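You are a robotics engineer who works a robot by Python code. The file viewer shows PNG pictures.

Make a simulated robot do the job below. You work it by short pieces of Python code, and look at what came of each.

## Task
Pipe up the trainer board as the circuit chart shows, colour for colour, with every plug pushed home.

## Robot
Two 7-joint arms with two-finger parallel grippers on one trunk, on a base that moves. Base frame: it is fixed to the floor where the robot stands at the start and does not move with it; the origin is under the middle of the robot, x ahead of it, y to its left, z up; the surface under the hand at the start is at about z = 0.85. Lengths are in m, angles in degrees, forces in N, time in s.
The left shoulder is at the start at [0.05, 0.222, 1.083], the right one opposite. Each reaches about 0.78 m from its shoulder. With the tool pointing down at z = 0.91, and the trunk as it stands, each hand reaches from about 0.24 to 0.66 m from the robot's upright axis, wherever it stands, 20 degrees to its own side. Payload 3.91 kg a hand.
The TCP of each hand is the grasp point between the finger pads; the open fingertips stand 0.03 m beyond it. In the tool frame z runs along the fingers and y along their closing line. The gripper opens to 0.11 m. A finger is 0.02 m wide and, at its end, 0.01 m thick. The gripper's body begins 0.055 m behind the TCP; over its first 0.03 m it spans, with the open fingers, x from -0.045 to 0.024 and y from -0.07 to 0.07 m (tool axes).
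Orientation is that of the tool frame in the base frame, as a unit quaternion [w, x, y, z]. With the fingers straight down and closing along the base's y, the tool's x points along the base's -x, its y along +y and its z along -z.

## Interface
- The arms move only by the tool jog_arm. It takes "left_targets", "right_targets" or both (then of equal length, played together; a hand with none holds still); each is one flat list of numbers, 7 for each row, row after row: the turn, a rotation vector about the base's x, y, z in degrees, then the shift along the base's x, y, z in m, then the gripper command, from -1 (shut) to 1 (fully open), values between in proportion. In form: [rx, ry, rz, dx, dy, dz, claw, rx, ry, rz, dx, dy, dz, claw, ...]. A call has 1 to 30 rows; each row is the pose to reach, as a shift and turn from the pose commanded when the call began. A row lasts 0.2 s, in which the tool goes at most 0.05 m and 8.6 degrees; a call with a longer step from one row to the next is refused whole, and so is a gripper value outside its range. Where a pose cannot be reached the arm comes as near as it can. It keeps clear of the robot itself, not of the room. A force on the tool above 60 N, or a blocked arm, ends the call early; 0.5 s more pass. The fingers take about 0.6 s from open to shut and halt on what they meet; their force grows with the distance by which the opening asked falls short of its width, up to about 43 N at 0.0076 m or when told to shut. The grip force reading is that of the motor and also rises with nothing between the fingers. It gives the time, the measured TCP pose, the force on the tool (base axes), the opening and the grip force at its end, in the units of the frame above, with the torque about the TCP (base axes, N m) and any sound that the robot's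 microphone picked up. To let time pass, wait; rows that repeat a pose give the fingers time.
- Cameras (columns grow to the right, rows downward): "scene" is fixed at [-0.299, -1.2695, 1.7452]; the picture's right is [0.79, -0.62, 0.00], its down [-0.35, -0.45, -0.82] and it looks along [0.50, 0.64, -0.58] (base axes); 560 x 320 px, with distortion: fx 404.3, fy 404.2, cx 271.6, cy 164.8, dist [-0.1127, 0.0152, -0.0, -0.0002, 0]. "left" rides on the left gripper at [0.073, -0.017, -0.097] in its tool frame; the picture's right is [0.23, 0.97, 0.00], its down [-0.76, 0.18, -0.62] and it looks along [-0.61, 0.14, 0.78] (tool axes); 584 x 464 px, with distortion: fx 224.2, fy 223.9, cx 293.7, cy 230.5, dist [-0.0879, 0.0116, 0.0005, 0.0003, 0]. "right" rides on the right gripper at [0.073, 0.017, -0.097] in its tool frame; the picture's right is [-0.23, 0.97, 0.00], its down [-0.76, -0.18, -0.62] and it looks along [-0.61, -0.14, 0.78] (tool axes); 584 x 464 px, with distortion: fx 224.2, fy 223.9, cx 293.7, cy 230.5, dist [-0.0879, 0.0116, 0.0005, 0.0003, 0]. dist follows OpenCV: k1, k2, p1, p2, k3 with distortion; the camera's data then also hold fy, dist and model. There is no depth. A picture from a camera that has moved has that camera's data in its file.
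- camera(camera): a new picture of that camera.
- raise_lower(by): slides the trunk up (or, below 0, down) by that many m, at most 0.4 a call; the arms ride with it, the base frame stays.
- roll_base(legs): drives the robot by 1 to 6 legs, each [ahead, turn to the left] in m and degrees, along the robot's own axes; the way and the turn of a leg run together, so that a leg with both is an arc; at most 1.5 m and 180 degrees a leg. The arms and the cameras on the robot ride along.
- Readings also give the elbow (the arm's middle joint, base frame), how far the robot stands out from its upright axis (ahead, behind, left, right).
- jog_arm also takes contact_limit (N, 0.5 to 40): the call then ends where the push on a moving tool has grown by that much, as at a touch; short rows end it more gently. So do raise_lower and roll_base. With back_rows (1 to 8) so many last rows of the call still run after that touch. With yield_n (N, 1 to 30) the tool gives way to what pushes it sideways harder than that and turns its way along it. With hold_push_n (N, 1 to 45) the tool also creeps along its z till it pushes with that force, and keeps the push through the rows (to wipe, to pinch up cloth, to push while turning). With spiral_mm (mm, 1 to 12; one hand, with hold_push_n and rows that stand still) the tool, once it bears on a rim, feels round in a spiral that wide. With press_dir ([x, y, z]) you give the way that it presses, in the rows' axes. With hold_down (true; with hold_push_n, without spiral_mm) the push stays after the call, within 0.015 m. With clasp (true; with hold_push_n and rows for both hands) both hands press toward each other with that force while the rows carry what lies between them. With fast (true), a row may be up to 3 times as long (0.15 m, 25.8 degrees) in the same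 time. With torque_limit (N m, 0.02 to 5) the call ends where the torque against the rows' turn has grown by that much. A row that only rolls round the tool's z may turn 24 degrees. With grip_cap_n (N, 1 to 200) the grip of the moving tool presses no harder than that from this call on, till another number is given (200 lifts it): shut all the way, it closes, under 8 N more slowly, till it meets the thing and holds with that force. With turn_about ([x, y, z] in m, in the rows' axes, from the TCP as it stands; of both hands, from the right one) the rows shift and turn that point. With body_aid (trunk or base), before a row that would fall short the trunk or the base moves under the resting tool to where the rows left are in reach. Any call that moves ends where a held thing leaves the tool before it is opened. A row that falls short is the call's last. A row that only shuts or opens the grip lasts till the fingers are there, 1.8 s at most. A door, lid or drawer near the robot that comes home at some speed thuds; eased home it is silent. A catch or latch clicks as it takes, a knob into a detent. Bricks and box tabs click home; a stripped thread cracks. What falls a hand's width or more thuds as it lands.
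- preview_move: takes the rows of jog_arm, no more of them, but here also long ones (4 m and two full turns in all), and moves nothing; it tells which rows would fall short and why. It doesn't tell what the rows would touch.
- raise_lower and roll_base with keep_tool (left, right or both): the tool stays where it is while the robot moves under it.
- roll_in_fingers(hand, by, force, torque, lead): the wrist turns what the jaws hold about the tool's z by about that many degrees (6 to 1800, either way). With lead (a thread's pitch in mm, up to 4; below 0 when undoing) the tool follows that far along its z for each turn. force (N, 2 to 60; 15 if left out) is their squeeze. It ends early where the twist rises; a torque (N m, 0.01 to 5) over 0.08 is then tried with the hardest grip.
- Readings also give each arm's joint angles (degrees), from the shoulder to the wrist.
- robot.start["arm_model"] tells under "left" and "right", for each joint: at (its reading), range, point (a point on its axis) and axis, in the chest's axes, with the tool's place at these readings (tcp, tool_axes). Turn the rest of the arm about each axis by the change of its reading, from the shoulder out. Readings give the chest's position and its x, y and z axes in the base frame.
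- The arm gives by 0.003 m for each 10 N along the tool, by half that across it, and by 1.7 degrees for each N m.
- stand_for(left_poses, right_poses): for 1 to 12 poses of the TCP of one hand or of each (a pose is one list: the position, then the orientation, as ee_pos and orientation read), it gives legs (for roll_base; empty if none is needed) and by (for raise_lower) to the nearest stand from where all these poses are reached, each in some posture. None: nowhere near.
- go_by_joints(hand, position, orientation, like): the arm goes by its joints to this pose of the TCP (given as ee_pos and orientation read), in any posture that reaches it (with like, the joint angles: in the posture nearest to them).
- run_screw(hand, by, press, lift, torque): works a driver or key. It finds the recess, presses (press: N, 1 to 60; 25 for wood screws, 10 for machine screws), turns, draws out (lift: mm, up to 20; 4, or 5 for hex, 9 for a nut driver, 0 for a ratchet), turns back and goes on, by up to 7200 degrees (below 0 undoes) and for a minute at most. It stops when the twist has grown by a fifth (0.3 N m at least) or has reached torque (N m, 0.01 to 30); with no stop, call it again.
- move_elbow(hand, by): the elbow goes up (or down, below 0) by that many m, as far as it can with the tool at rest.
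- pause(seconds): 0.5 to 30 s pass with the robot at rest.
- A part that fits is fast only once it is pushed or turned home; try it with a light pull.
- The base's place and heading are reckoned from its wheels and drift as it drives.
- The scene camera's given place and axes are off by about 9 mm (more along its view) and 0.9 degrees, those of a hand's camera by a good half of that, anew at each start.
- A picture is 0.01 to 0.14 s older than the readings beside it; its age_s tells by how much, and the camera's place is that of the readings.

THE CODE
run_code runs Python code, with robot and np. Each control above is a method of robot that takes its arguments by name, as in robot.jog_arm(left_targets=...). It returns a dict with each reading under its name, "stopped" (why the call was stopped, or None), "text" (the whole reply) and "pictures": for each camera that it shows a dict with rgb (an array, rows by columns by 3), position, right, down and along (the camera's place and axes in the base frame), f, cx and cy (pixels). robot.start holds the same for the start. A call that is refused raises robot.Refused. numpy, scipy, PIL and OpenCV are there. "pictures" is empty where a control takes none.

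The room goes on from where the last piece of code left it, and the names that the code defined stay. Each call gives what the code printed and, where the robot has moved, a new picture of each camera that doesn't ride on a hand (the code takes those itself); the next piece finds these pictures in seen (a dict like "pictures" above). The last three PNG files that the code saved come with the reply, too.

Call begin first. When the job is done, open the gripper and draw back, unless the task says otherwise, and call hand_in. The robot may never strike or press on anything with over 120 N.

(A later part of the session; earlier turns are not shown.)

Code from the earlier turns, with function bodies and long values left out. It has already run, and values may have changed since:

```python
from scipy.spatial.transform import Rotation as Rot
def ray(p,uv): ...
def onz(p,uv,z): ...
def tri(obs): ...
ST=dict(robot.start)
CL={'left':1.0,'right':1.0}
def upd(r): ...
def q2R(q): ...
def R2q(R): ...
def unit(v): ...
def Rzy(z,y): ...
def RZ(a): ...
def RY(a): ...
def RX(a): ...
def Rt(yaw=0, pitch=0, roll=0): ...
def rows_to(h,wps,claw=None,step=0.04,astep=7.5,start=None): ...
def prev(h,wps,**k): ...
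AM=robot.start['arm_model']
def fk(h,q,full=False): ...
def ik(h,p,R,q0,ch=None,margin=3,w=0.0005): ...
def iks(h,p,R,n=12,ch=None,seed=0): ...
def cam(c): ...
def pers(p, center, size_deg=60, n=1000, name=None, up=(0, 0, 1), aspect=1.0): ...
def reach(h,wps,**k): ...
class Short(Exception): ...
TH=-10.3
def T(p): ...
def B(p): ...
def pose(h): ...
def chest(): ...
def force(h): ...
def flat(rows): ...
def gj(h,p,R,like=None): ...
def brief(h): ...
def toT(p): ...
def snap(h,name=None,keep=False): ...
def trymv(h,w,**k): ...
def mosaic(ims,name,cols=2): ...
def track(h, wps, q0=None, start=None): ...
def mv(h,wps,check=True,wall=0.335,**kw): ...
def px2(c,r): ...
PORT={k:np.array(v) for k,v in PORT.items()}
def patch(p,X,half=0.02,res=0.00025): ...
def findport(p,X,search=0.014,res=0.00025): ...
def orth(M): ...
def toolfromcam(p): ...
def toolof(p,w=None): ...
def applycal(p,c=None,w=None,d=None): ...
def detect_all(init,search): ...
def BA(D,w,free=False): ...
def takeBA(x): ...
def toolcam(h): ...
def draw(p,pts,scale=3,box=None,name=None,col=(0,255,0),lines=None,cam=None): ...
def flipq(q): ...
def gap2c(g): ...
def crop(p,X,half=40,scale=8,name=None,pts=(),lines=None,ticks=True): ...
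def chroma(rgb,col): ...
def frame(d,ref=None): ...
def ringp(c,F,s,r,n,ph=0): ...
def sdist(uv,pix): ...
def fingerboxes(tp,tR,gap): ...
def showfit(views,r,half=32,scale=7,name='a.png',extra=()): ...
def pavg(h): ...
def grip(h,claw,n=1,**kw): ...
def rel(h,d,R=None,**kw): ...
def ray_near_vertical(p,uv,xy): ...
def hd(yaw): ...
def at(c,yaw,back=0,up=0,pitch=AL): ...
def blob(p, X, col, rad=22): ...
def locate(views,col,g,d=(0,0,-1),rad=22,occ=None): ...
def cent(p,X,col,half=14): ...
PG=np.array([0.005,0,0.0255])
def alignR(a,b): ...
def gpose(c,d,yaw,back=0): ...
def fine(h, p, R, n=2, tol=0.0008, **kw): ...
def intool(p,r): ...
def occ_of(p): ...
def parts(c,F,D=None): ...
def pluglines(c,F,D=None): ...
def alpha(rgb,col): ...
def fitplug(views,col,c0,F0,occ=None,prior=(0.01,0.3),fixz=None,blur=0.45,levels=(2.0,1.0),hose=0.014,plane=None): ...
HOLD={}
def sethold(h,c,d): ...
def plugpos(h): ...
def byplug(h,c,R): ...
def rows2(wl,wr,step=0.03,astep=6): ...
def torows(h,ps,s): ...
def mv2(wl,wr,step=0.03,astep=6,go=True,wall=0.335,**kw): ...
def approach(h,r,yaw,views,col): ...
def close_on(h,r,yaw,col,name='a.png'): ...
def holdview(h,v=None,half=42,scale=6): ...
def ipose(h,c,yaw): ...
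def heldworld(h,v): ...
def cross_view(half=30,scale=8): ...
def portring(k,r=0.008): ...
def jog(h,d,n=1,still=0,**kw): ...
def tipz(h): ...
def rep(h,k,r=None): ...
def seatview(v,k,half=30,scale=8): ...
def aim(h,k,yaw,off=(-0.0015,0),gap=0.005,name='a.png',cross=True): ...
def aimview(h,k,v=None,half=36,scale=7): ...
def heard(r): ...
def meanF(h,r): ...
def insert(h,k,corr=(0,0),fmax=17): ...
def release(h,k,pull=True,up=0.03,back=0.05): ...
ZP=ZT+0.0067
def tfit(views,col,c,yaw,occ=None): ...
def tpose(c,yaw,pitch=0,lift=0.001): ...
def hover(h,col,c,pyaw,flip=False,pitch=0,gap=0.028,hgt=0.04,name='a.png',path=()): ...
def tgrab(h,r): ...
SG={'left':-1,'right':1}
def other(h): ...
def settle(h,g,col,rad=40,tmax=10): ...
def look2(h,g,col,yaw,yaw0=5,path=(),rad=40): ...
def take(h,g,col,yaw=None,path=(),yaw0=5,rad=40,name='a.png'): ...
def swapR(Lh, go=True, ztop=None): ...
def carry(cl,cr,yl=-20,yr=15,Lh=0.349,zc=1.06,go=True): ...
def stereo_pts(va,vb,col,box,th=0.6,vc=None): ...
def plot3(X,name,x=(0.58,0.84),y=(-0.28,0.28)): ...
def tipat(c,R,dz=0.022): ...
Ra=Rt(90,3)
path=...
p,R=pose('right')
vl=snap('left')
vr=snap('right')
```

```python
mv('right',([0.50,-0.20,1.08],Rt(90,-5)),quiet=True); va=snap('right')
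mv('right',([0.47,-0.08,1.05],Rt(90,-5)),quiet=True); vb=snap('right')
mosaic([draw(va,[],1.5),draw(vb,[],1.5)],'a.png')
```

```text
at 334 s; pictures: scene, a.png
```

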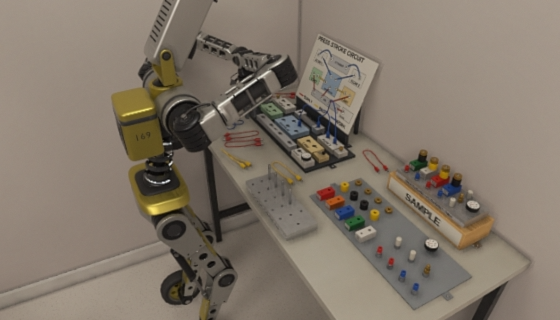

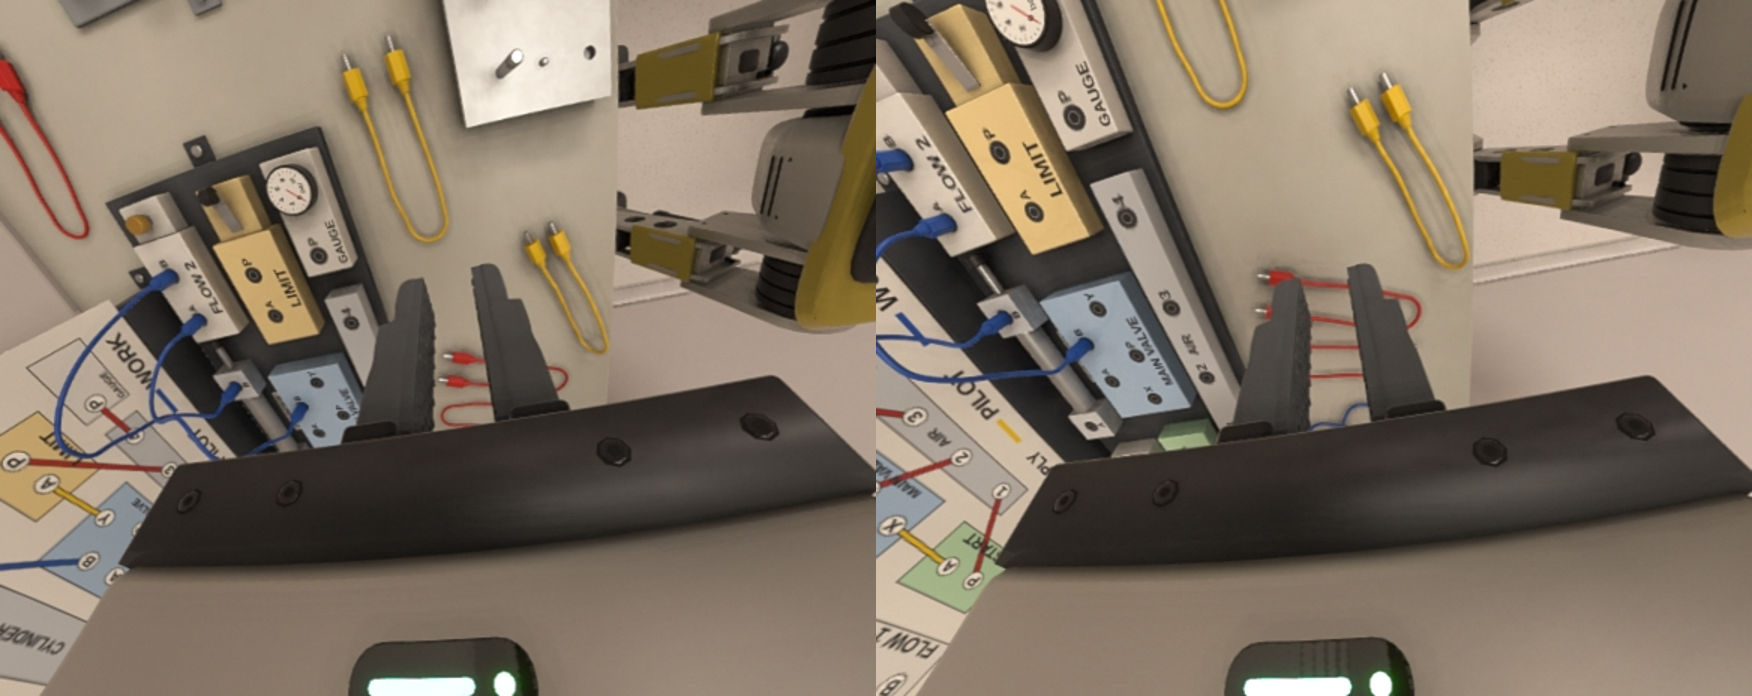

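```python
print('hip plate corner',tri([(va,(798/1.5,312/1.5)),(vb,((1716-876)/1.5,212/1.5))]))
print('pelvis corner',tri([(va,(752/1.5,222/1.5)),(vb,((1652-876)/1.5,105/1.5))]))
print('thigh cover top',tri([(va,(686/1.5,278/1.5)),(vb,((1572-876)/1.5,208/1.5))]))
print('thigh cover low',tri([(va,(633/1.5,230/1.5)),(vb,((1503-876)/1.5,153/1.5))]))
print('edge',onz(va,[(617/1.5,100/1.5),(610/1.5,300/1.5)],0.85))
print('yellow',onz(vb,[((1463-876)/1.5,260/1.5),((1395-876)/1.5,103/1.5),((1364-876)/1.5,118/1.5)],0.855))
```

```text
hip plate corner (array([ 0.14429559, -0.02024143,  0.87478354]), [array([0.2, 0. ]), array([-0.3, -0. ])])
pelvis corner (array([ 0.16068718, -0.1027128 ,  0.80018153]), [array([0.9, 0. ]), array([-1.2,  0.2])])
thigh cover top (array([0.15731239, 0.01421723, 0.6958564 ]), [array([1.7, 0.1]), array([-2.1,  0.1])])
thigh cover low (array([ 0.22506062, -0.06084813,  0.64212131]), [array([ 0.5, -0.1]), array([-0.6,  0.1])])
edge [[ 0.34680612 -0.25159571  0.85      ]
 [ 0.34924576 -0.06458313  0.85      ]]
yellow [[ 0.35619708 -0.01030167  0.855     ]
 [ 0.40252023 -0.14258878  0.855     ]
 [ 0.42616522 -0.13768856  0.855     ]]
at 334 s; pictures: none, as the robot has not moved
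```

```python
mv('right',([0.50,-0.15,1.05],Rt(80,10)),quiet=True)
print(reach('left',([0.70,0.10,1.22],Rt(0,45))), np.round(track('left',[([0.70,0.10,1.22],Rt(0,45))])[-1][1][3],3))
c=np.array([0.4605,0.163,0.853])
for pit in (8,14,20):
    p,R=tpose(c,88,pit); print(pit,reach('right',[(p+[0,0,0.05],R),(p,R)]))
```

```text
(True, 'every row is in reach') [0.347 0.285 1.316]
8 (False, 'right hand would fall short: row 7, 8, 9, 10, 11 (row 7: joint 2 at its end (1 is at the shoulder); short by 0.005 m and 0.0 degrees; no clear posture reaches the last pose from here; it does with the tool turned by [29.0, -6.0, 0.0] degrees about the base axes; with body_aid the robot looks for a place from which the rows are in reach)')
14 (False, 'right hand would fall short: row 8, 9, 10, 11 (row 8: joint 2 at its end (1 is at the shoulder); short by 0.021 m and 1.0 degrees; no clear posture reaches the last pose from here; it does with the tool turned by [29.0, -6.0, 0.0] degrees about the base axes; with body_aid the robot looks for a place from which the rows are in reach)')
20 (False, 'right hand would fall short: row 9, 10, 11 (row 9: joint 2 at its end (1 is at the shoulder); short by 0.036 m and 1.0 degrees; no clear posture reaches the last pose from here; it does with the tool turned by [15.0, -3.0, 0.0] degrees about the base axes; with body_aid the robot looks for a place from which the rows are in reach)')
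at 335 s; pictures: scene
```

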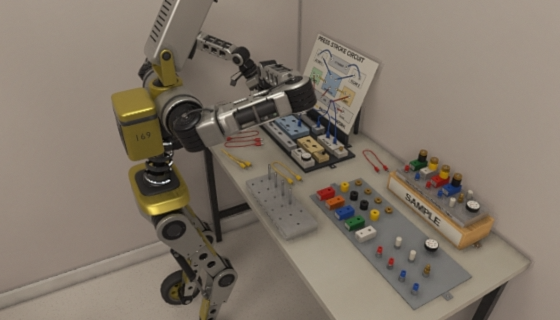

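```python
def ip(k,yaw,dz=0.01):
    R=Rt(yaw,35); return PORT[k]+[0,0,dz]-R@PG,R
def evalbase(u,v,hdg,poses,z=1.19):
    ch=(np.array([u,v,z]),RZ(hdg)); out=[]
    for h,(p,R),nm in poses:
        q,e=ik(h,p,R,[100,20,-110,80,80,-45,30],ch,w=0.0002)
        el=ch[1]@fk(h,q,True)[2][3]+ch[0]
        out.append('%s:%s'%(nm,'X' if e>0.002 else 'J2=%d,J4=%d'%(q[1],q[3])+(',ev=%.2f'%el[1] if h=='left' else '')))
    print(u,v,hdg,' '.join(out))
poses=[('right',ip('CA',20),'CA'),('right',ip('MA',15),'MA'),('right',ip('MX',20),'MX'),('right',ip('A1',25),'A1'),('left',ip('F1B',0),'F1B'),('left',ip('F1A',0),'F1A'),('left',ip('SA',-5),'SA'),('left',ip('SP',0),'SP')]
for u,v,hdg in ((0.126,-0.144,0),(0.126,-0.144,15),(0.18,-0.144,15),(0.22,-0.144,10),(0.22,-0.144,20),(0.18,-0.144,25)): evalbase(u,v,hdg,poses)
mv('right',([0.55,-0.28,1.08],Rt(45,25)),quiet=True)
mv('left',([0.58,0.05,1.02],Rt(10,10)))
r=upd(robot.move_elbow(hand='left',by=0.15)); brief('left')
```

```text
0.126 -0.144 0 CA:X MA:X MX:X A1:X F1B:J2=48,J4=65,ev=0.29 F1A:J2=45,J4=70,ev=0.28 SA:J2=58,J4=96,ev=0.32 SP:J2=60,J4=93,ev=0.33
0.126 -0.144 15 CA:X MA:J2=3,J4=63 MX:J2=1,J4=66 A1:J2=-8,J4=65 F1B:J2=17,J4=37,ev=0.23 F1A:J2=16,J4=44,ev=0.22 SA:J2=33,J4=79,ev=0.29 SP:J2=36,J4=77,ev=0.30
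0.18 -0.144 15 CA:J2=-8,J4=42 MA:J2=5,J4=77 MX:J2=2,J4=79 A1:J2=-8,J4=75 F1B:J2=32,J4=64,ev=0.29 F1A:J2=29,J4=68,ev=0.28 SA:J2=41,J4=95,ev=0.32 SP:J2=45,J4=92,ev=0.33
0.22 -0.144 10 CA:J2=-12,J4=48 MA:J2=0,J4=80 MX:J2=-3,J4=81 A1:J2=-15,J4=76 F1B:J2=47,J4=84,ev=0.33 F1A:J2=43,J4=88,ev=0.31 SA:J2=56,J4=109,ev=0.35 SP:J2=60,J4=107,ev=0.36
0.22 -0.144 20 CA:J2=3,J4=65 MA:J2=11,J4=91 MX:J2=7,J4=91 A1:J2=-3,J4=85 F1B:J2=32,J4=71,ev=0.30 F1A:J2=28,J4=75,ev=0.29 SA:J2=40,J4=100,ev=0.33 SP:J2=44,J4=98,ev=0.34
0.18 -0.144 25 CA:J2=10,J4=62 MA:J2=19,J4=89 MX:J2=15,J4=90 A1:J2=3,J4=86 F1B:J2=12,J4=45,ev=0.24 F1A:J2=10,J4=51,ev=0.23 SA:J2=26,J4=83,ev=0.30 SP:J2=29,J4=81,ev=0.31
left p [0.5823 0.0485 1.019 ] z [ 0.17  0.03 -0.99] y [-0.18  0.98 -0.  ] F [-0.4  0.  -0.7] gap 0.0262 gf 0.0 J [116, 43, -119, 108, 95, -71, 71] elb [0.38 0.27 1.28] stop None
left p [0.5821 0.0485 1.0187] z [ 0.17  0.03 -0.98] y [-0.17  0.98 -0.  ] F [ 0.  -0.1 -0.5] gap 0.0262 gf 0.1 J [134, 30, -144, 108, 111, -52, 66] elb [0.37 0.22 1.36] stop None
at 340 s; pictures: scene
```

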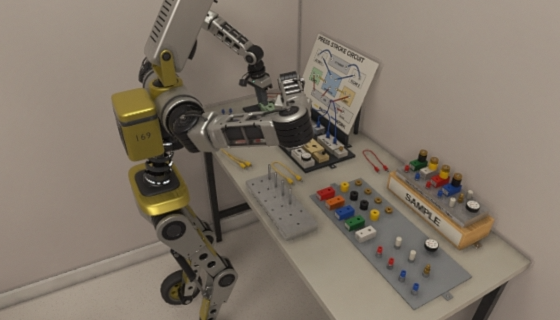

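```python
def elb(h='left'): return T(ST[h+'_elbow'])
def creep(p,R,lim=0.315,stepm=0.035,hard=0.34):
    p0,R0_=pose('left'); rv=Rot.from_matrix(R@R0_.T).as_rotvec()
    n=int(max(np.ceil(np.linalg.norm(p-p0)/stepm),np.ceil(np.degrees(np.linalg.norm(rv))/14),1))
    for i in range(1,n+1):
        w=(p0+(p-p0)*i/n,Rot.from_rotvec(rv*i/n).as_matrix()@R0_)
        if elb()[1]>lim-0.02: upd(robot.move_elbow(hand='left',by=0.06))
        mv('left',w,quiet=True,wall=hard)
        print(np.round(elb(),3),int(ST['left_joint angles'][2]),end='; ')
        if elb()[1]>hard: raise Short('elbow near wall')
    brief('left')
cP=np.array([0.5345,0.303,ZP])
CL['left']=gap2c(0.028)
p,R=tpose(cP,79,25)
creep(p+[0,-0.01,0.045],R)
```

```text
[0.372 0.245 1.343] -142; [0.36  0.274 1.318] -141; [0.351 0.296 1.29 ] -136; [0.343 0.301 1.289] -143; [0.331 0.318 1.269] -141; [0.324 0.324 1.256] -142; [0.308 0.337 1.24 ] -137; [0.302 0.341 1.234] -139; Traceback (most recent call last):
  File "code71", line 16, in <module>
    creep(p+[0,-0.01,0.045],R)
    ~~~~~^^^^^^^^^^^^^^^^^^^^^
  File "code71", line 11, in creep
    if elb()[1]>hard: raise Short('elbow near wall')
                      ^^^^^^^^^^^^^^^^^^^^^^^^^^^^^^
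Short: elbow near wall
at 350 s; pictures: scene
```

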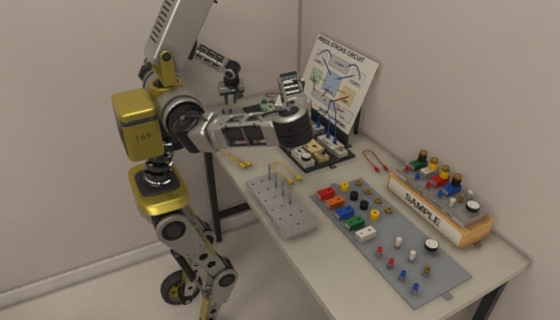

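```python
brief('left')
rel('left',[0.0,-0.03,0.02],check=False)
r=upd(robot.roll_base(legs=[[0,-25]],keep_tool='left')); brief('left'); brief('right'); print(ST['robot x, y, heading'],chest()[0])
```

```text
left p [0.5313 0.2807 0.9272] z [ 0.08  0.42 -0.9 ] y [-0.98  0.19  0.  ] F [ 0.3 -0.1  0.6] gap 0.0282 gf 0.1 J [116, 65, -139, 109, 70, -76, 125] elb [0.3  0.34 1.23] stop None
left p [0.5337 0.2488 0.9477] z [ 0.08  0.42 -0.9 ] y [-0.98  0.19  0.  ] F [-0.2 -0.1 -0.3] gap 0.0282 gf 0.0 J [112, 64, -131, 111, 70, -82, 128] elb [0.31 0.34 1.23] stop None
left p [0.537  0.2461 0.9462] z [ 0.08  0.41 -0.91] y [-0.98  0.19  0.  ] F [ 0.5 -0.5  0.9] gap 0.0282 gf 0.1 J [117, 119, -123, 128, 52, -101, 113] elb [0.28 0.33 1.12] stop None
right p [ 0.4482 -0.4477  1.0788] z [ 0.4   0.13 -0.91] y [-0.33  0.94 -0.01] F [0.8 0.2 1.1] gap 0.0176 gf 0.0 J [116, 53, -107, 122, 95, -63, 25] elb [ 0.14 -0.65  1.27] stop None
[0.0964, -0.1674, -35.2] [ 0.12628979 -0.14515833  1.1895    ]
at 355 s; pictures: scene
```

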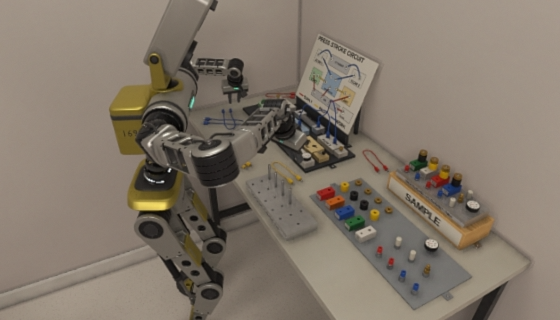

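```python
def swivels(h,p,R,q0=None,ch=None):
    cp,cR=ch or chest(); pl=cR.T@(np.array(p)-cp); Rl=cR.T@R; rg=np.array(AM[h]['range']); res=[]
    qs,e=ik(h,p,R,ST[h+'_joint angles'] if q0 is None else q0,ch)
    if e>0.002: return []
    for sg in (1,-1):
        q=qs.copy(); last=None
        for i in range(60):
            tp,TR,pts,axs=fk(h,q,True); J=np.r_[np.cross(axs,tp-pts).T,0.2*axs.T]
            n=np.linalg.svd(J)[2][-1]; n=n*sg*np.sign(n[0]) if last is None else n*np.sign(n@last); last=n
            e=np.r_[pl-tp,0.2*Rot.from_matrix(Rl@TR.T).as_rotvec()]
            q=q+np.degrees(np.linalg.pinv(J)@e)+4*n
            if ((q<rg[:,0]+3)|(q>rg[:,1]-3)).any(): break
            res.append((q.copy(),cR@fk(h,q,True)[2][3]+cp))
    return sorted(res,key=lambda x:x[1][2])
for pit in (25,10,0):
    s=swivels('left',*tpose(cP,79,pit))
    print(pit,[(np.round(x[1],3).tolist(),np.round(x[0]).astype(int).tolist()) for x in (s[0],s[len(s)//2],s[-1])])
r=upd(robot.move_elbow(hand='left',by=0.2)); brief('left')
```

```text
25 [([0.238, 0.258, 0.994], [145, 143, -135, 118, 25, -104, 85]), ([0.325, 0.323, 1.24], [53, 110, -94, 118, 57, -64, 128]), ([0.473, 0.188, 1.339], [-35, 133, -45, 118, 55, -22, 167])]
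10 [([0.251, 0.252, 0.986], [150, 143, -127, 110, 39, -107, 76]), ([0.326, 0.316, 1.27], [40, 114, -85, 110, 83, -48, 107]), ([0.457, 0.205, 1.343], [-30, 131, -53, 110, 138, -9, 78])]
0 [([0.267, 0.246, 0.979], [154, 143, -123, 103, 45, -112, 70]), ([0.303, 0.326, 1.241], [59, 114, -97, 103, 96, -53, 90]), ([0.431, 0.238, 1.333], [-20, 125, -58, 103, 161, -21, 50])]
left p [0.5373 0.246  0.9461] z [ 0.08  0.42 -0.91] y [-0.98  0.2  -0.  ] F [ 0.3 -0.6  0.2] gap 0.0282 gf 0.0 J [20, 119, -57, 127, 70, -63, 135] elb [0.35 0.29 1.32] stop None
at 358 s; pictures: scene
```

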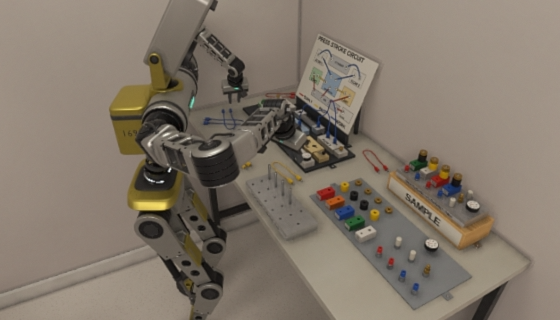

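```python
r=upd(robot.move_elbow(hand='left',by=-0.17)); brief('left')
_mvg=mv
def mv(h,wps,wall=0.338,**kw): return _mvg(h,wps,wall=wall,**kw)
r=hover('left','b',cP,79,pitch=15,hgt=0.04)
```

```text
left p [0.537  0.246  0.9462] z [ 0.08  0.42 -0.91] y [-0.98  0.2  -0.  ] F [-0.4  0.4 -0.8] gap 0.0282 gf 0.0 J [104, 116, -115, 128, 56, -96, 117] elb [0.29 0.33 1.15] stop None
left p [0.5303 0.2958 0.9243] z [ 0.05  0.25 -0.97] y [-0.98  0.19  0.  ] F [ 0.  -0.2  0.1] gap 0.0282 gf 0.0 J [106, 124, -114, 116, 62, -87, 100] elb [0.25 0.33 1.14] stop None
table plug [0.5338 0.2989 0.8567] yaw 71.6 err 0.068
at 362 s; pictures: scene, a.png
```

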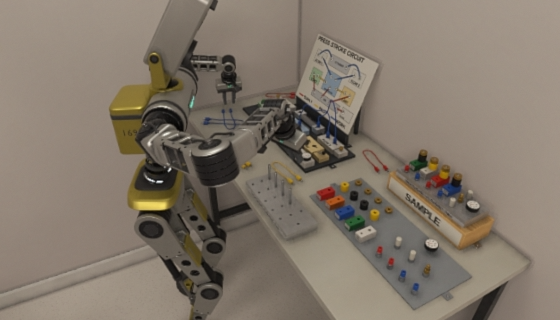

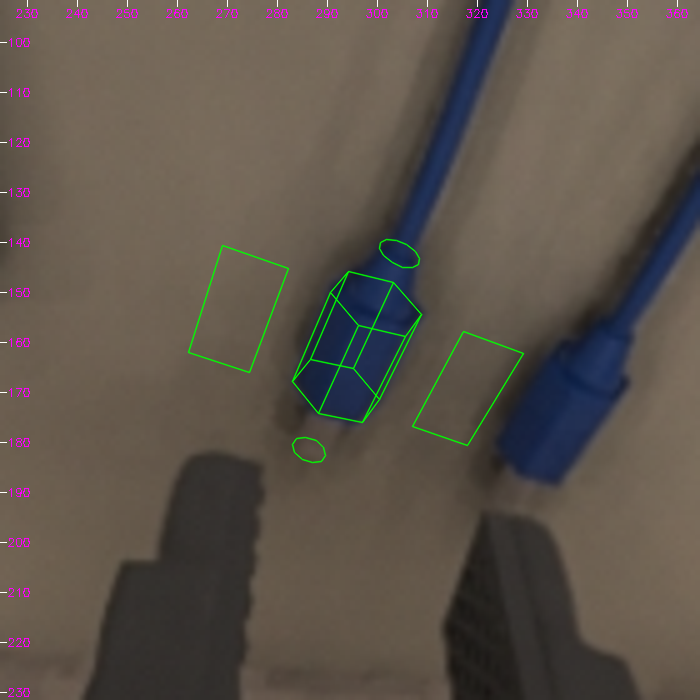

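```python
r['tyaw']=76
assert tgrab('left',r)
mv('left',[byplug('left',[0.535,0.27,0.94],Rt(70,12)),byplug('left',[0.53,0.21,1.03],Rt(50,10))],step=0.015); p1=snap('left')
mv('left',[byplug('left',[0.53,0.16,1.11],Rt(20,12))],step=0.015); p2=snap('left')
mosaic([p1['rgb'][:300],p2['rgb'][:300]],'a.png'); crop(snap('scene'),(225,115),40,9,'b.png');
```

```text
fine err [ 2.6  1.3 -0.1] deg 0.39
down [ 0.4 -1.4 -1.5] True
left p [0.5321 0.2923 0.883 ] z [ 0.06  0.25 -0.97] y [-0.97  0.24  0.  ] F [-0.2 -0.7 -1.3] gap 0.0133 gf 43.5 J [105, 122, -121, 114, 60, -79, 102] elb [0.26 0.33 1.14] stop None
hold left [0.0002 0.     0.0274] alpha -74.7
left p [0.5261 0.2073 1.0536] z [ 0.11  0.14 -0.98] y [-0.76  0.64  0.  ] F [-0.4  0.5 -0.6] gap 0.0133 gf 43.4 J [93, 119, -79, 129, 88, -101, 84] elb [0.26 0.33 1.18] stop None
left p [0.527  0.1567 1.1397] z [ 0.19  0.07 -0.98] y [-0.34  0.94 -0.  ] F [ 0.1 -0.3 -0.2] gap 0.0132 gf 42.8 J [72, 115, -44, 129, 104, -102, 64] elb [0.29 0.33 1.24] stop None
at 372 s; pictures: scene, a.png, b.png
```

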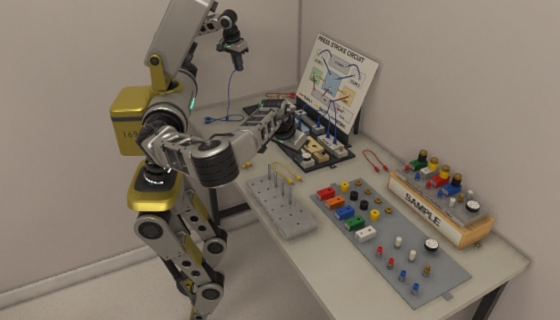

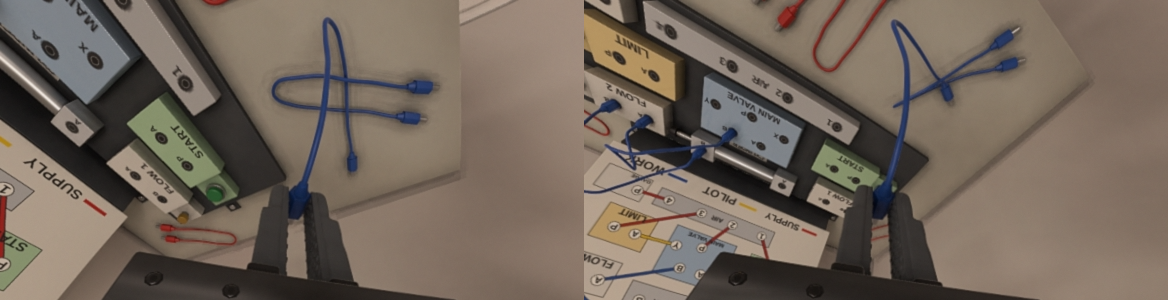

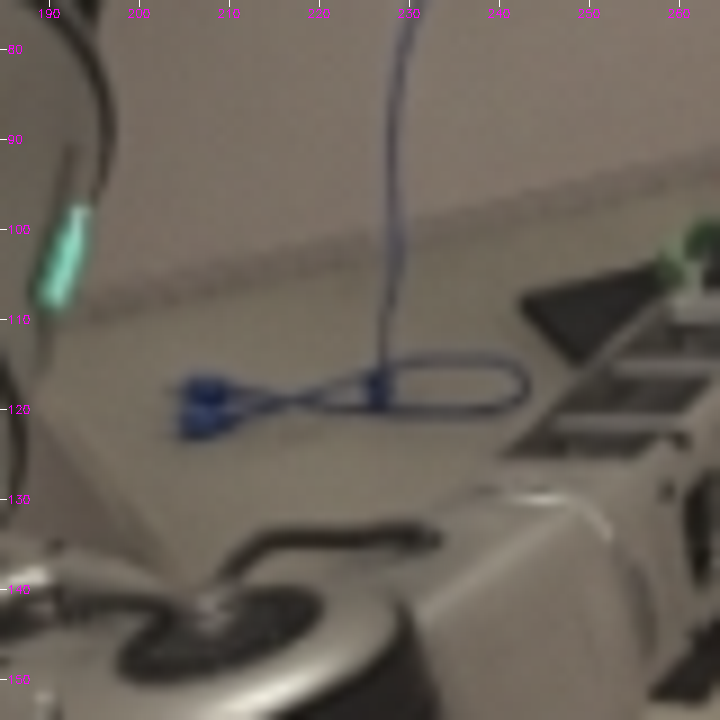

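```python
mv('left',[byplug('left',[0.54,0.12,1.17],Rt(5,25))],step=0.012); s1=snap('scene'); p1=snap('left')
mv('left',[byplug('left',[0.55,0.08,1.25],Rt(-10,40))],step=0.012); s2=snap('scene')
mosaic([crop(s1,(225,105),40,7),crop(s2,(225,105),40,7),p1['rgb']],'a.png',3)
```

```text
left p [0.5265 0.12   1.195 ] z [ 0.43  0.03 -0.9 ] y [-0.08  1.   -0.  ] F [ 0.2  1.4 -0.2] gap 0.0132 gf 42.6 J [68, 114, -26, 133, 106, -100, 56] elb [0.29 0.33 1.24] stop None
left p [0.5354 0.0836 1.2739] z [ 0.63 -0.11 -0.77] y [0.18 0.98 0.  ] F [-0.1  0.5 -1.3] gap 0.0132 gf 43.1 J [60, 110, -4, 130, 108, -97, 47] elb [0.32 0.32 1.26] stop None
at 376 s; pictures: scene, a.png
```

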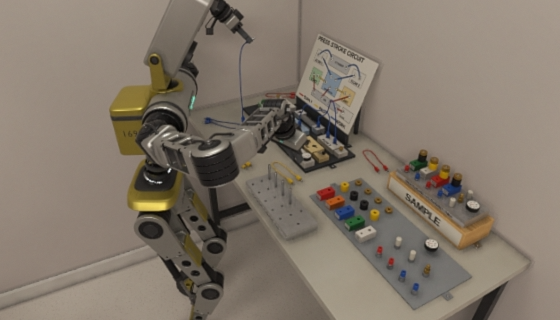

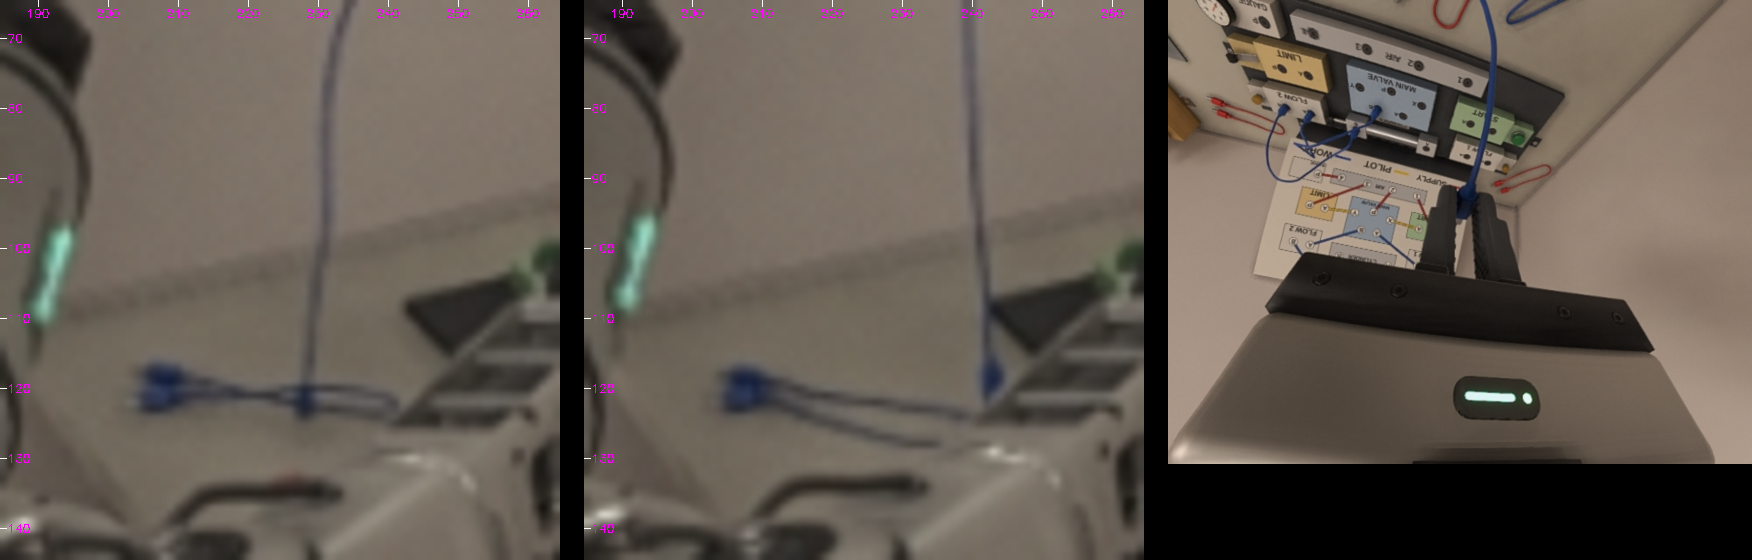

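```python
mv('left',[byplug('left',[0.58,-0.04,1.32],Rt(-25,55)),byplug('left',[0.59,-0.20,1.375],Rt(-40,65))],step=0.025)
print(np.round(elb(),3))
```

```text
left p [ 0.5686 -0.1859  1.387 ] z [ 0.7  -0.58 -0.42] y [0.64 0.77 0.  ] F [-0.3  1.5 -0.7] gap 0.0132 gf 43.1 J [-1, 138, 47, 115, 104, -48, 54] elb [0.36 0.2  1.42] stop None
[0.363 0.202 1.415]
at 381 s; pictures: scene
```

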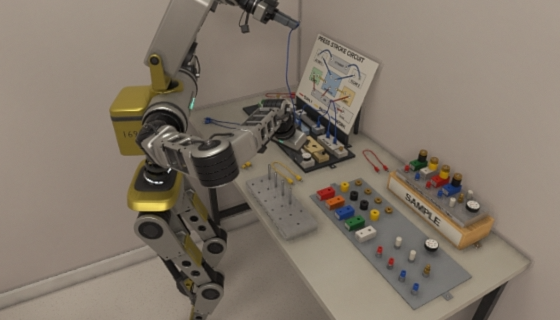

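```python
p,R=pose('left')
for q in iks('left',p,R,n=30): print(np.round(q),np.round(chest()[1]@fk('left',q,True)[2][3]+chest()[0],2))
q,e=ik('left',p,R,[130,45,-80,115,80,-70,50]); print(q,e)
q0=np.array(ST['left_joint angles']); cp,cR=chest()
for t in np.linspace(0,1,7):
    tp,TR,pts,_=fk('left',q0+(q-q0)*t,True); print(np.round(cR@tp+cp,2),np.round(cR@pts[3]+cp,2))
```

```text
[ -13.  132.   62.  116.  -84.   58. -124.] [0.41 0.2  1.39]
[ 131.   51.  -74.  115.  -98.   82. -124.] [0.49 0.17 1.32]
[127.  50. -69. 115.  80. -85.  55.] [0.5  0.16 1.32]
[112.  44. -51. 115.  73. -97.  52.] [0.53 0.13 1.28]
[ 114.   45.  -53.  115. -106.   95. -127.] [0.53 0.13 1.29]
[ -9. 134.  57. 115.  99. -55.  55.] [0.39 0.2  1.4 ]
[-24. 129.  76. 115.  91. -66.  57.] [0.44 0.2  1.37]
[128.5150327   50.105685   -70.95917822 115.45898068  80.85532146
 -83.99989565  55.32846584] 6.24761791992627e-07
[ 0.57 -0.19  1.39] [0.36 0.2  1.42]
[ 0.61 -0.04  1.42] [0.33 0.27 1.35]
[0.63 0.04 1.4 ] [0.34 0.31 1.27]
[0.65 0.04 1.36] [0.39 0.31 1.21]
[ 0.65 -0.03  1.35] [0.45 0.27 1.2 ]
[ 0.62 -0.12  1.37] [0.5  0.22 1.24]
[ 0.57 -0.19  1.39] [0.5  0.16 1.32]
at 381 s; pictures: none, as the robot has not moved
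```

```python
gj('left',p,R,like=q)
r=upd(robot.roll_base(legs=[[0,TH-ST['robot x, y, heading'][2]]],keep_tool='left')); brief('left'); brief('right'); print(ST['robot x, y, heading'],chest()[0])
```

```text
Traceback (most recent call last):
  File "code79", line 2, in <module>
    gj('left',p,R,like=q)
    ~~^^^^^^^^^^^^^^^^^^^
  File "code11", line 13, in gj
    r=upd(robot.go_by_joints(**kw)); brief(h); return r
          ~~~~~~~~~~~~~~~~~~^^^^^^
Refused: it found no way there; nothing moved
at 384 s; pictures: scene
```

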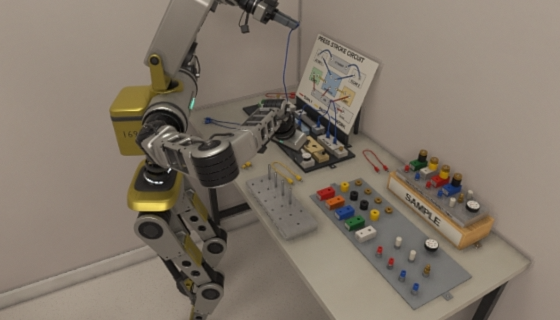

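```python
mv('left',([0.63,-0.03,1.36],Rt(-20,55)),step=0.025)
upd(robot.move_elbow(hand='left',by=-0.12)); brief('left')
p,R=pose('left'); q,e=ik('left',p,R,[110,60,-65,115,85,-85,50]); print(np.round(q),e)
q0=np.array(ST['left_joint angles']); cp,cR=chest()
for t in np.linspace(0,1,5):
    tp,TR,pts,_=fk('left',q0+(q-q0)*t,True); print(np.round(cR@tp+cp,2),np.round(cR@pts[3]+cp,2))
```

```text
left p [ 0.6294 -0.0291  1.3554] z [ 0.77 -0.28 -0.57] y [ 0.34  0.94 -0.  ] F [ 0.   0.4 -0.8] gap 0.0132 gf 43.0 J [10, 123, 32, 114, 102, -69, 46] elb [0.36 0.26 1.36] stop None
left p [ 0.6291 -0.0292  1.3553] z [ 0.77 -0.28 -0.57] y [ 0.34  0.94 -0.  ] F [-0.5  0.1  0. ] gap 0.0132 gf 42.8 J [-63, 114, 123, 114, 80, -104, 47] elb [0.48 0.22 1.26] stop None
[131.  68. -75. 114.  83. -97.  48.] 1.1522911194923136e-06
[ 0.63 -0.03  1.36] [0.48 0.23 1.26]
[0.63 0.08 1.37] [0.41 0.28 1.27]
[0.64 0.13 1.32] [0.4  0.3  1.21]
[0.65 0.05 1.31] [0.45 0.27 1.2 ]
[ 0.63 -0.03  1.36] [0.46 0.24 1.27]
at 389 s; pictures: scene
```

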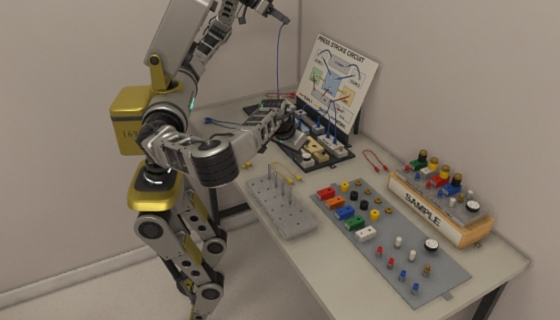

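```python
gj('left',p,R,like=q)
mv('left',[byplug('left',[0.59,-0.20,1.375],Rt(-35,65))],step=0.025)
r=upd(robot.roll_base(legs=[[0,TH-ST['robot x, y, heading'][2]]],keep_tool='left')); brief('left'); brief('right'); print(ST['robot x, y, heading'],chest()[0])
```

```text
Traceback (most recent call last):
  File "code81", line 2, in <module>
    gj('left',p,R,like=q)
    ~~^^^^^^^^^^^^^^^^^^^
  File "code11", line 13, in gj
    r=upd(robot.go_by_joints(**kw)); brief(h); return r
          ~~~~~~~~~~~~~~~~~~^^^^^^
Refused: it found no way there; nothing moved
at 392 s; pictures: scene
```

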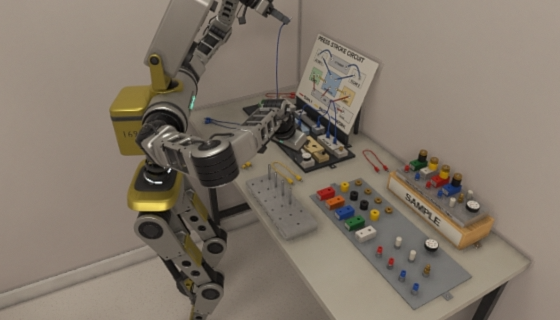

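```python
qm=np.array([60,90,-5,114,85,-98,47.]); tp,TR=fk('left',qm); pm,Rm=cR@tp+cp,cR@TR; print(pm)
mv('left',(pm,Rm),step=0.025)
dz=1.19-elb()[2]
if abs(dz)>0.02: upd(robot.move_elbow(hand='left',by=float(dz))); brief('left')
```

```text
[0.6417821  0.10627431 1.30322791]
left p [0.6418 0.1065 1.305 ] z [ 0.74 -0.2  -0.64] y [ 0.07  0.97 -0.23] F [ 0.4 -0.7  0. ] gap 0.0132 gf 42.8 J [-51, 90, 107, 114, 85, -98, 47] elb [0.41 0.3  1.2 ] stop None
at 393 s; pictures: scene
```

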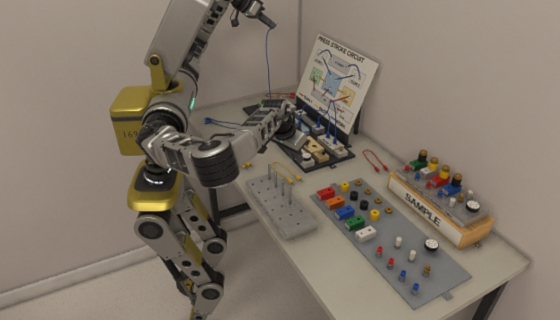

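```python
qn=np.array([115,72,-60,114,85,-98,47.]); tp,TR=fk('left',qn); cp,cR=chest(); pn,Rn_=cR@tp+cp,cR@TR; print(pn)
try:
    gj('left',pn,Rn_,like=qn)
except robot.Refused as e: print('refused',e)
```

```text
[ 0.63758368 -0.01688749  1.32529749]
refused it found no way there; nothing moved
at 396 s; pictures: scene
```

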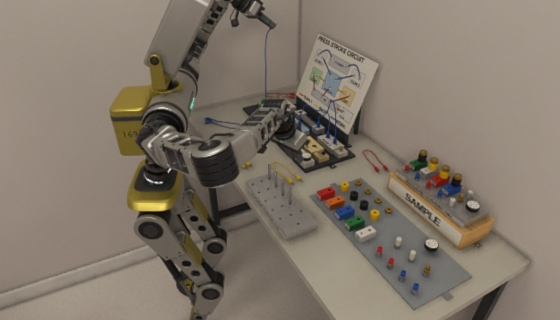

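```python
p,R=pose('left'); q0=np.array(ST['left_joint angles'])
try:
    gj('left',p,R,like=q0+[50,0,-50,0,0,0,0])
except robot.Refused as e: print('refused',e)
```

```text
left p [0.6423 0.1069 1.3058] z [ 0.74 -0.2  -0.64] y [ 0.07  0.97 -0.23] F [-0.4  0.8 -0.5] gap 0.0132 gf 43.0 J [-51, 90, 107, 114, 85, -98, 47] elb [0.41 0.3  1.2 ] stop None
at 399 s; pictures: scene
```

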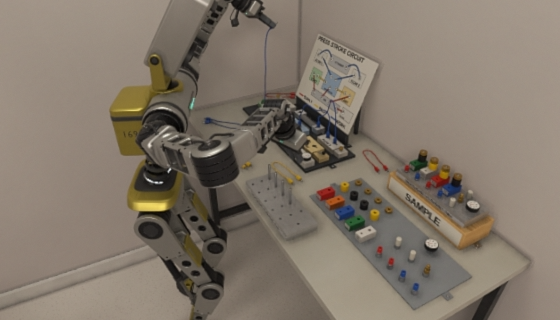

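```python
p,R=pose('left')
mv('left',(p+[0,0,0.01],Rt(-20,58)),step=0.025)
upd(robot.move_elbow(hand='left',by=-0.07)); brief('left')
```

```text
left p [0.6407 0.1069 1.3139] z [ 0.79 -0.29 -0.53] y [ 0.35  0.94 -0.  ] F [0.5 0.3 0. ] gap 0.0132 gf 42.5 J [-50, 86, 106, 116, 87, -90, 24] elb [0.39 0.31 1.19] stop None
left p [0.6403 0.1066 1.314 ] z [ 0.79 -0.29 -0.53] y [ 0.34  0.94 -0.  ] F [0.3 0.2 0.3] gap 0.0132 gf 43.0 J [54, 68, 19, 116, 71, -113, 20] elb [0.47 0.24 1.14] stop None
at 403 s; pictures: scene
```

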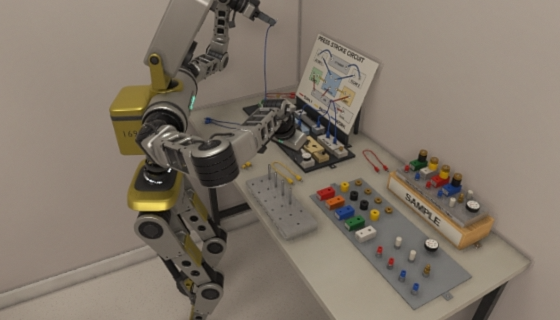

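```python
mv('left',[byplug('left',[0.63,-0.03,1.34],Rt(-30,65)),byplug('left',[0.59,-0.20,1.375],Rt(-35,70))],step=0.025)
upd(robot.move_elbow(hand='left',by=float(1.28-elb()[2]))); brief('left')
r=upd(robot.roll_base(legs=[[0,TH-ST['robot x, y, heading'][2]]],keep_tool='left')); brief('left'); brief('right'); print(ST['robot x, y, heading'],chest()[0])
```

```text
left p [ 0.5687 -0.187   1.3841] z [ 0.77 -0.54 -0.34] y [0.58 0.82 0.01] F [-0.5  0.  -0.1] gap 0.0132 gf 42.7 J [107, 41, -46, 120, 63, -102, 56] elb [0.54 0.1  1.27] stop None
left p [ 0.5687 -0.1854  1.3856] z [ 0.77 -0.54 -0.34] y [0.57 0.82 0.  ] F [-0.2  0.5 -0.7] gap 0.0132 gf 43.1 J [108, 42, -48, 120, 64, -101, 56] elb [0.54 0.11 1.27] stop None
left p [ 0.5692 -0.1836  1.385 ] z [ 0.77 -0.53 -0.34] y [0.57 0.82 0.  ] F [ 0.6  0.1 -0.9] gap 0.0132 gf 43.1 J [107, 18, -54, 104, 60, -83, 50] elb [0.45 0.15 1.28] stop None
right p [ 0.5457 -0.2824  1.0782] z [ 0.3   0.29 -0.91] y [-0.7   0.71 -0.01] F [ 0.1 -0.1 -0.1] gap 0.0176 gf 0.0 J [116, 53, -106, 122, 95, -63, 25] elb [ 0.36 -0.59  1.27] stop None
[0.097, -0.1688, -10.5] [ 0.12587835 -0.14513146  1.1872    ]
at 412 s; pictures: scene
```

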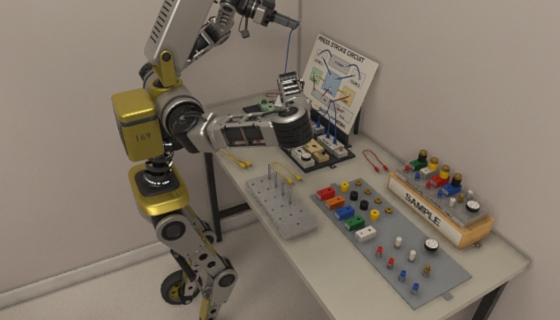

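```python
mv('left',[byplug('left',[0.605,-0.16,1.375],Rt(-35,70))],step=0.015,quiet=True)
g=plugpos('left')+[-0.008,0.006,-0.349]
take('right',g,'b')
```

```text
settled after 3 px 323 222 s 0.83
plug [ 0.5852 -0.1418  1.032 ] d [ 0.008 -0.007 -1.   ] tilt 0.6 err 0.157
guess off [-13.  13.   5.]
fine err [-0.8 -0.4  1.4] deg 0.31
moved [0.3 0.6 1.1] d [ 0.026  0.024 -0.999] err 0.178 in tool [[0.0042, -0.0006, 0.0264], [0.5442, -0.0007, 0.839]]
right p [ 0.5801 -0.1515  1.0565] z [ 0.25  0.51 -0.82] y [-0.91  0.42 -0.01] F [ 0.6 -1.  -0.1] gap 0.0133 gf 43.0 J [106, 33, -105, 108, 95, -46, 10] elb [ 0.42 -0.51  1.25] stop None
hold right [0.0042 0.     0.0264] alpha 33.0
at 424 s; pictures: scene, a.png
```

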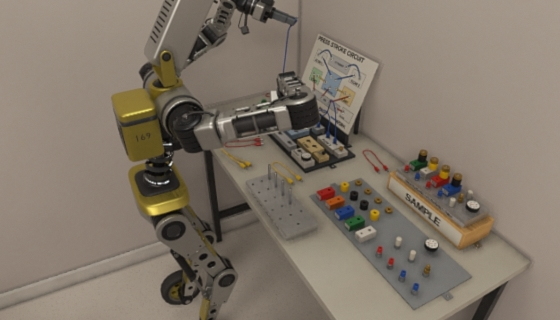

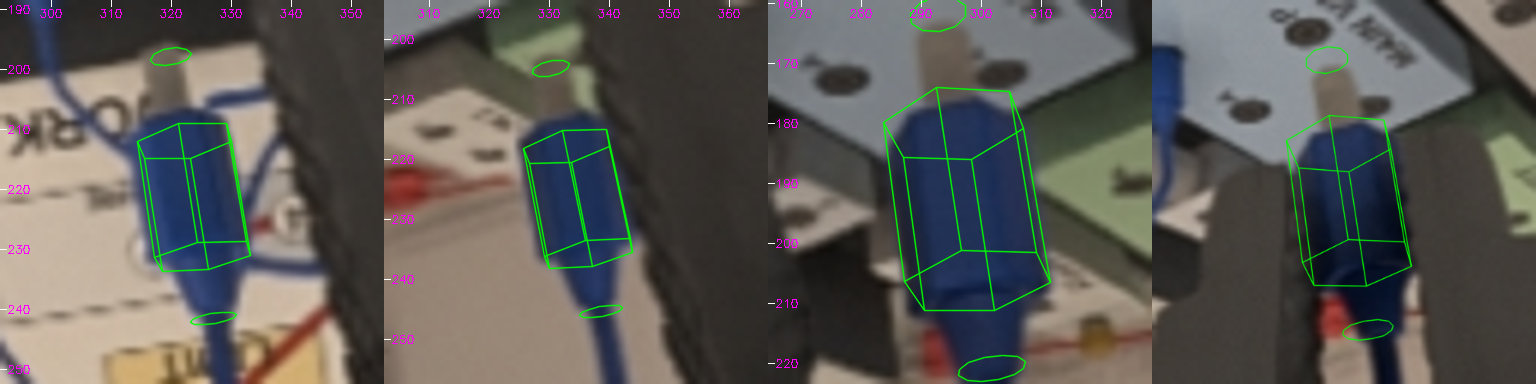

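```python
def swap(A,Lh,go=True,vtop=None):
    # A holds the table grip on top; the other hand holds the plugging grip below
    Bh=other(A); s=SG[A]; k=Lh/0.349; zt=1.0+Lh-0.075
    vt=vtop if vtop is not None else (-0.07 if A=='right' else -0.21)
    cl=plugpos(Bh)
    l1=cl+[0,s*0.03,0.06*k]; l2=np.array([0.585,vt,(l1[2]+zt)/2]); l3=np.array([0.58,vt,zt])
    wb=[byplug(Bh,l1,Rt(-s*70,32)),byplug(Bh,l2,Rt(-s*75,25)),byplug(Bh,l3,Rt(-s*80,22))]
    ex=90-abs(np.degrees(np.arctan2(HOLD[A][1][0],HOLD[A][1][2])))
    wa=[byplug(A,l1+k*np.array([0.03,-s*0.15,0.22]),Rt(-s*10,62)),byplug(A,l2+[0.02,-s*(0.25*k+0.01*(k<0.95)),0.02],Rt(-s*50,32)),byplug(A,l3+k*np.array([0,-s*0.165,-0.195]),Rt(-s*80,-5))]
    mv2(*((wb,wa) if A=='right' else (wa,wb)),go=go)
    if not go: return
    grip(A,gap2c(0.04),2); HOLD.pop(A)
    p,R=pose(A)
    mv(A,[(p+[0,-s*0.05,0.02],Rt(-s*70,0)),([0.59,vt-s*0.24,1.08],Rt(0,20)),([0.56,vt-s*0.20,1.05],Rt(s*45,33))],quiet=True)
    return plugpos(Bh)+[0.005,-s*0.045,-(Lh-0.079)]
swap('left',0.349,go=False)
g=swap('left',0.349)
```

```text
span 0.227..0.329 end 0.255; rows 25 left elbow v 0.202
span 0.227..0.329 end 0.255; rows 25 left elbow v 0.202
left p [ 0.5801 -0.0416  1.1055] z [-0.02 -0.08 -1.  ] y [-0.98  0.17  0.  ] F [ 1.3 -0.5 -0.8] gap 0.0132 gf 42.3 J [116, 30, -105, 93, 115, -84, 139] elb [0.42 0.21 1.3 ] stop None
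right p [ 0.5798 -0.2164  1.2997] z [ 0.06  0.37 -0.93] y [-0.99  0.17  0.01] F [-0.3 -0.3 -0.1] gap 0.0133 gf 43.4 J [126, 26, -90, 73, 128, -94, -24] elb [ 0.4  -0.48  1.35] stop None
left p [ 0.579  -0.0413  1.1053] z [-0.02 -0.08 -1.  ] y [-0.98  0.17  0.  ] F [ 0.2 -0.9  0.2] gap 0.0406 gf 0.0 J [116, 30, -105, 93, 115, -84, 139] elb [0.42 0.21 1.3 ] stop None
at 435 s; pictures: scene
```

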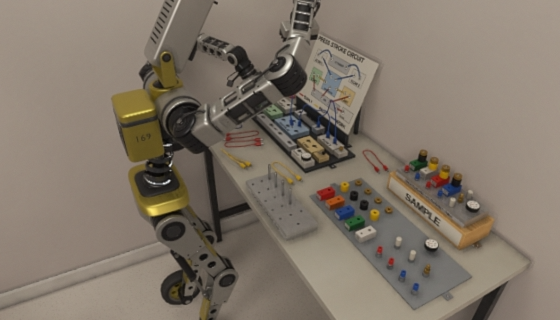

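```python
take('left',g,'b')
mv2([ipose('left',[0.60,-0.08,1.04],-50),ipose('left',[0.66,-0.035,1.08],-10)],[ipose('right',[0.60,-0.235,1.18],62),ipose('right',[0.66,-0.235,1.10],10)])
mosaic(cross_view(26,9),'b.png')
```

```text
settled after 3 px 287 229 s 0.76
plug [ 0.5919 -0.1616  1.0023] d [ 0.079 -0.113 -0.99 ] tilt 7.9 err 0.089
guess off [ 7.  3. -1.]
fine err [1.  0.3 2.3] deg 0.42
moved [ 0.5 -0.   0.7] d [ 0.069 -0.122 -0.99 ] err 0.116 in tool [[0.0059, -0.0005, 0.0269], [0.5709, -0.0074, 0.821]]
fine err [-0.4 -0.5 -2.7] deg 0.32
left p [ 0.5864 -0.1496  1.0229] z [ 0.3  -0.62 -0.73] y [0.91 0.42 0.01] F [ 0.7 -0.2 -0.3] gap 0.0135 gf 43.3 J [96, 35, -103, 109, 82, -37, 14] elb [0.43 0.23 1.21] stop None
hold left [0.0035 0.     0.0234] alpha 35.2
span 0.194..0.250 end 0.201; rows 13 left elbow v 0.269
left p [ 0.6486 -0.0331  1.0994] z [ 0.57 -0.1  -0.82] y [0.17 0.99 0.  ] F [-0.3 -0.9 -0.6] gap 0.0135 gf 42.7 J [112, 37, -105, 107, 75, -67, 65] elb [0.41 0.24 1.28] stop None
right p [ 0.649  -0.2375  1.1233] z [ 0.54  0.1  -0.84] y [-0.17  0.98  0.  ] F [-0.3  0.6 -1. ] gap 0.0133 gf 42.5 J [122, 31, -113, 102, 86, -63, 64] elb [ 0.41 -0.5   1.32] stop None
at 449 s; pictures: scene, a.png, b.png
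```

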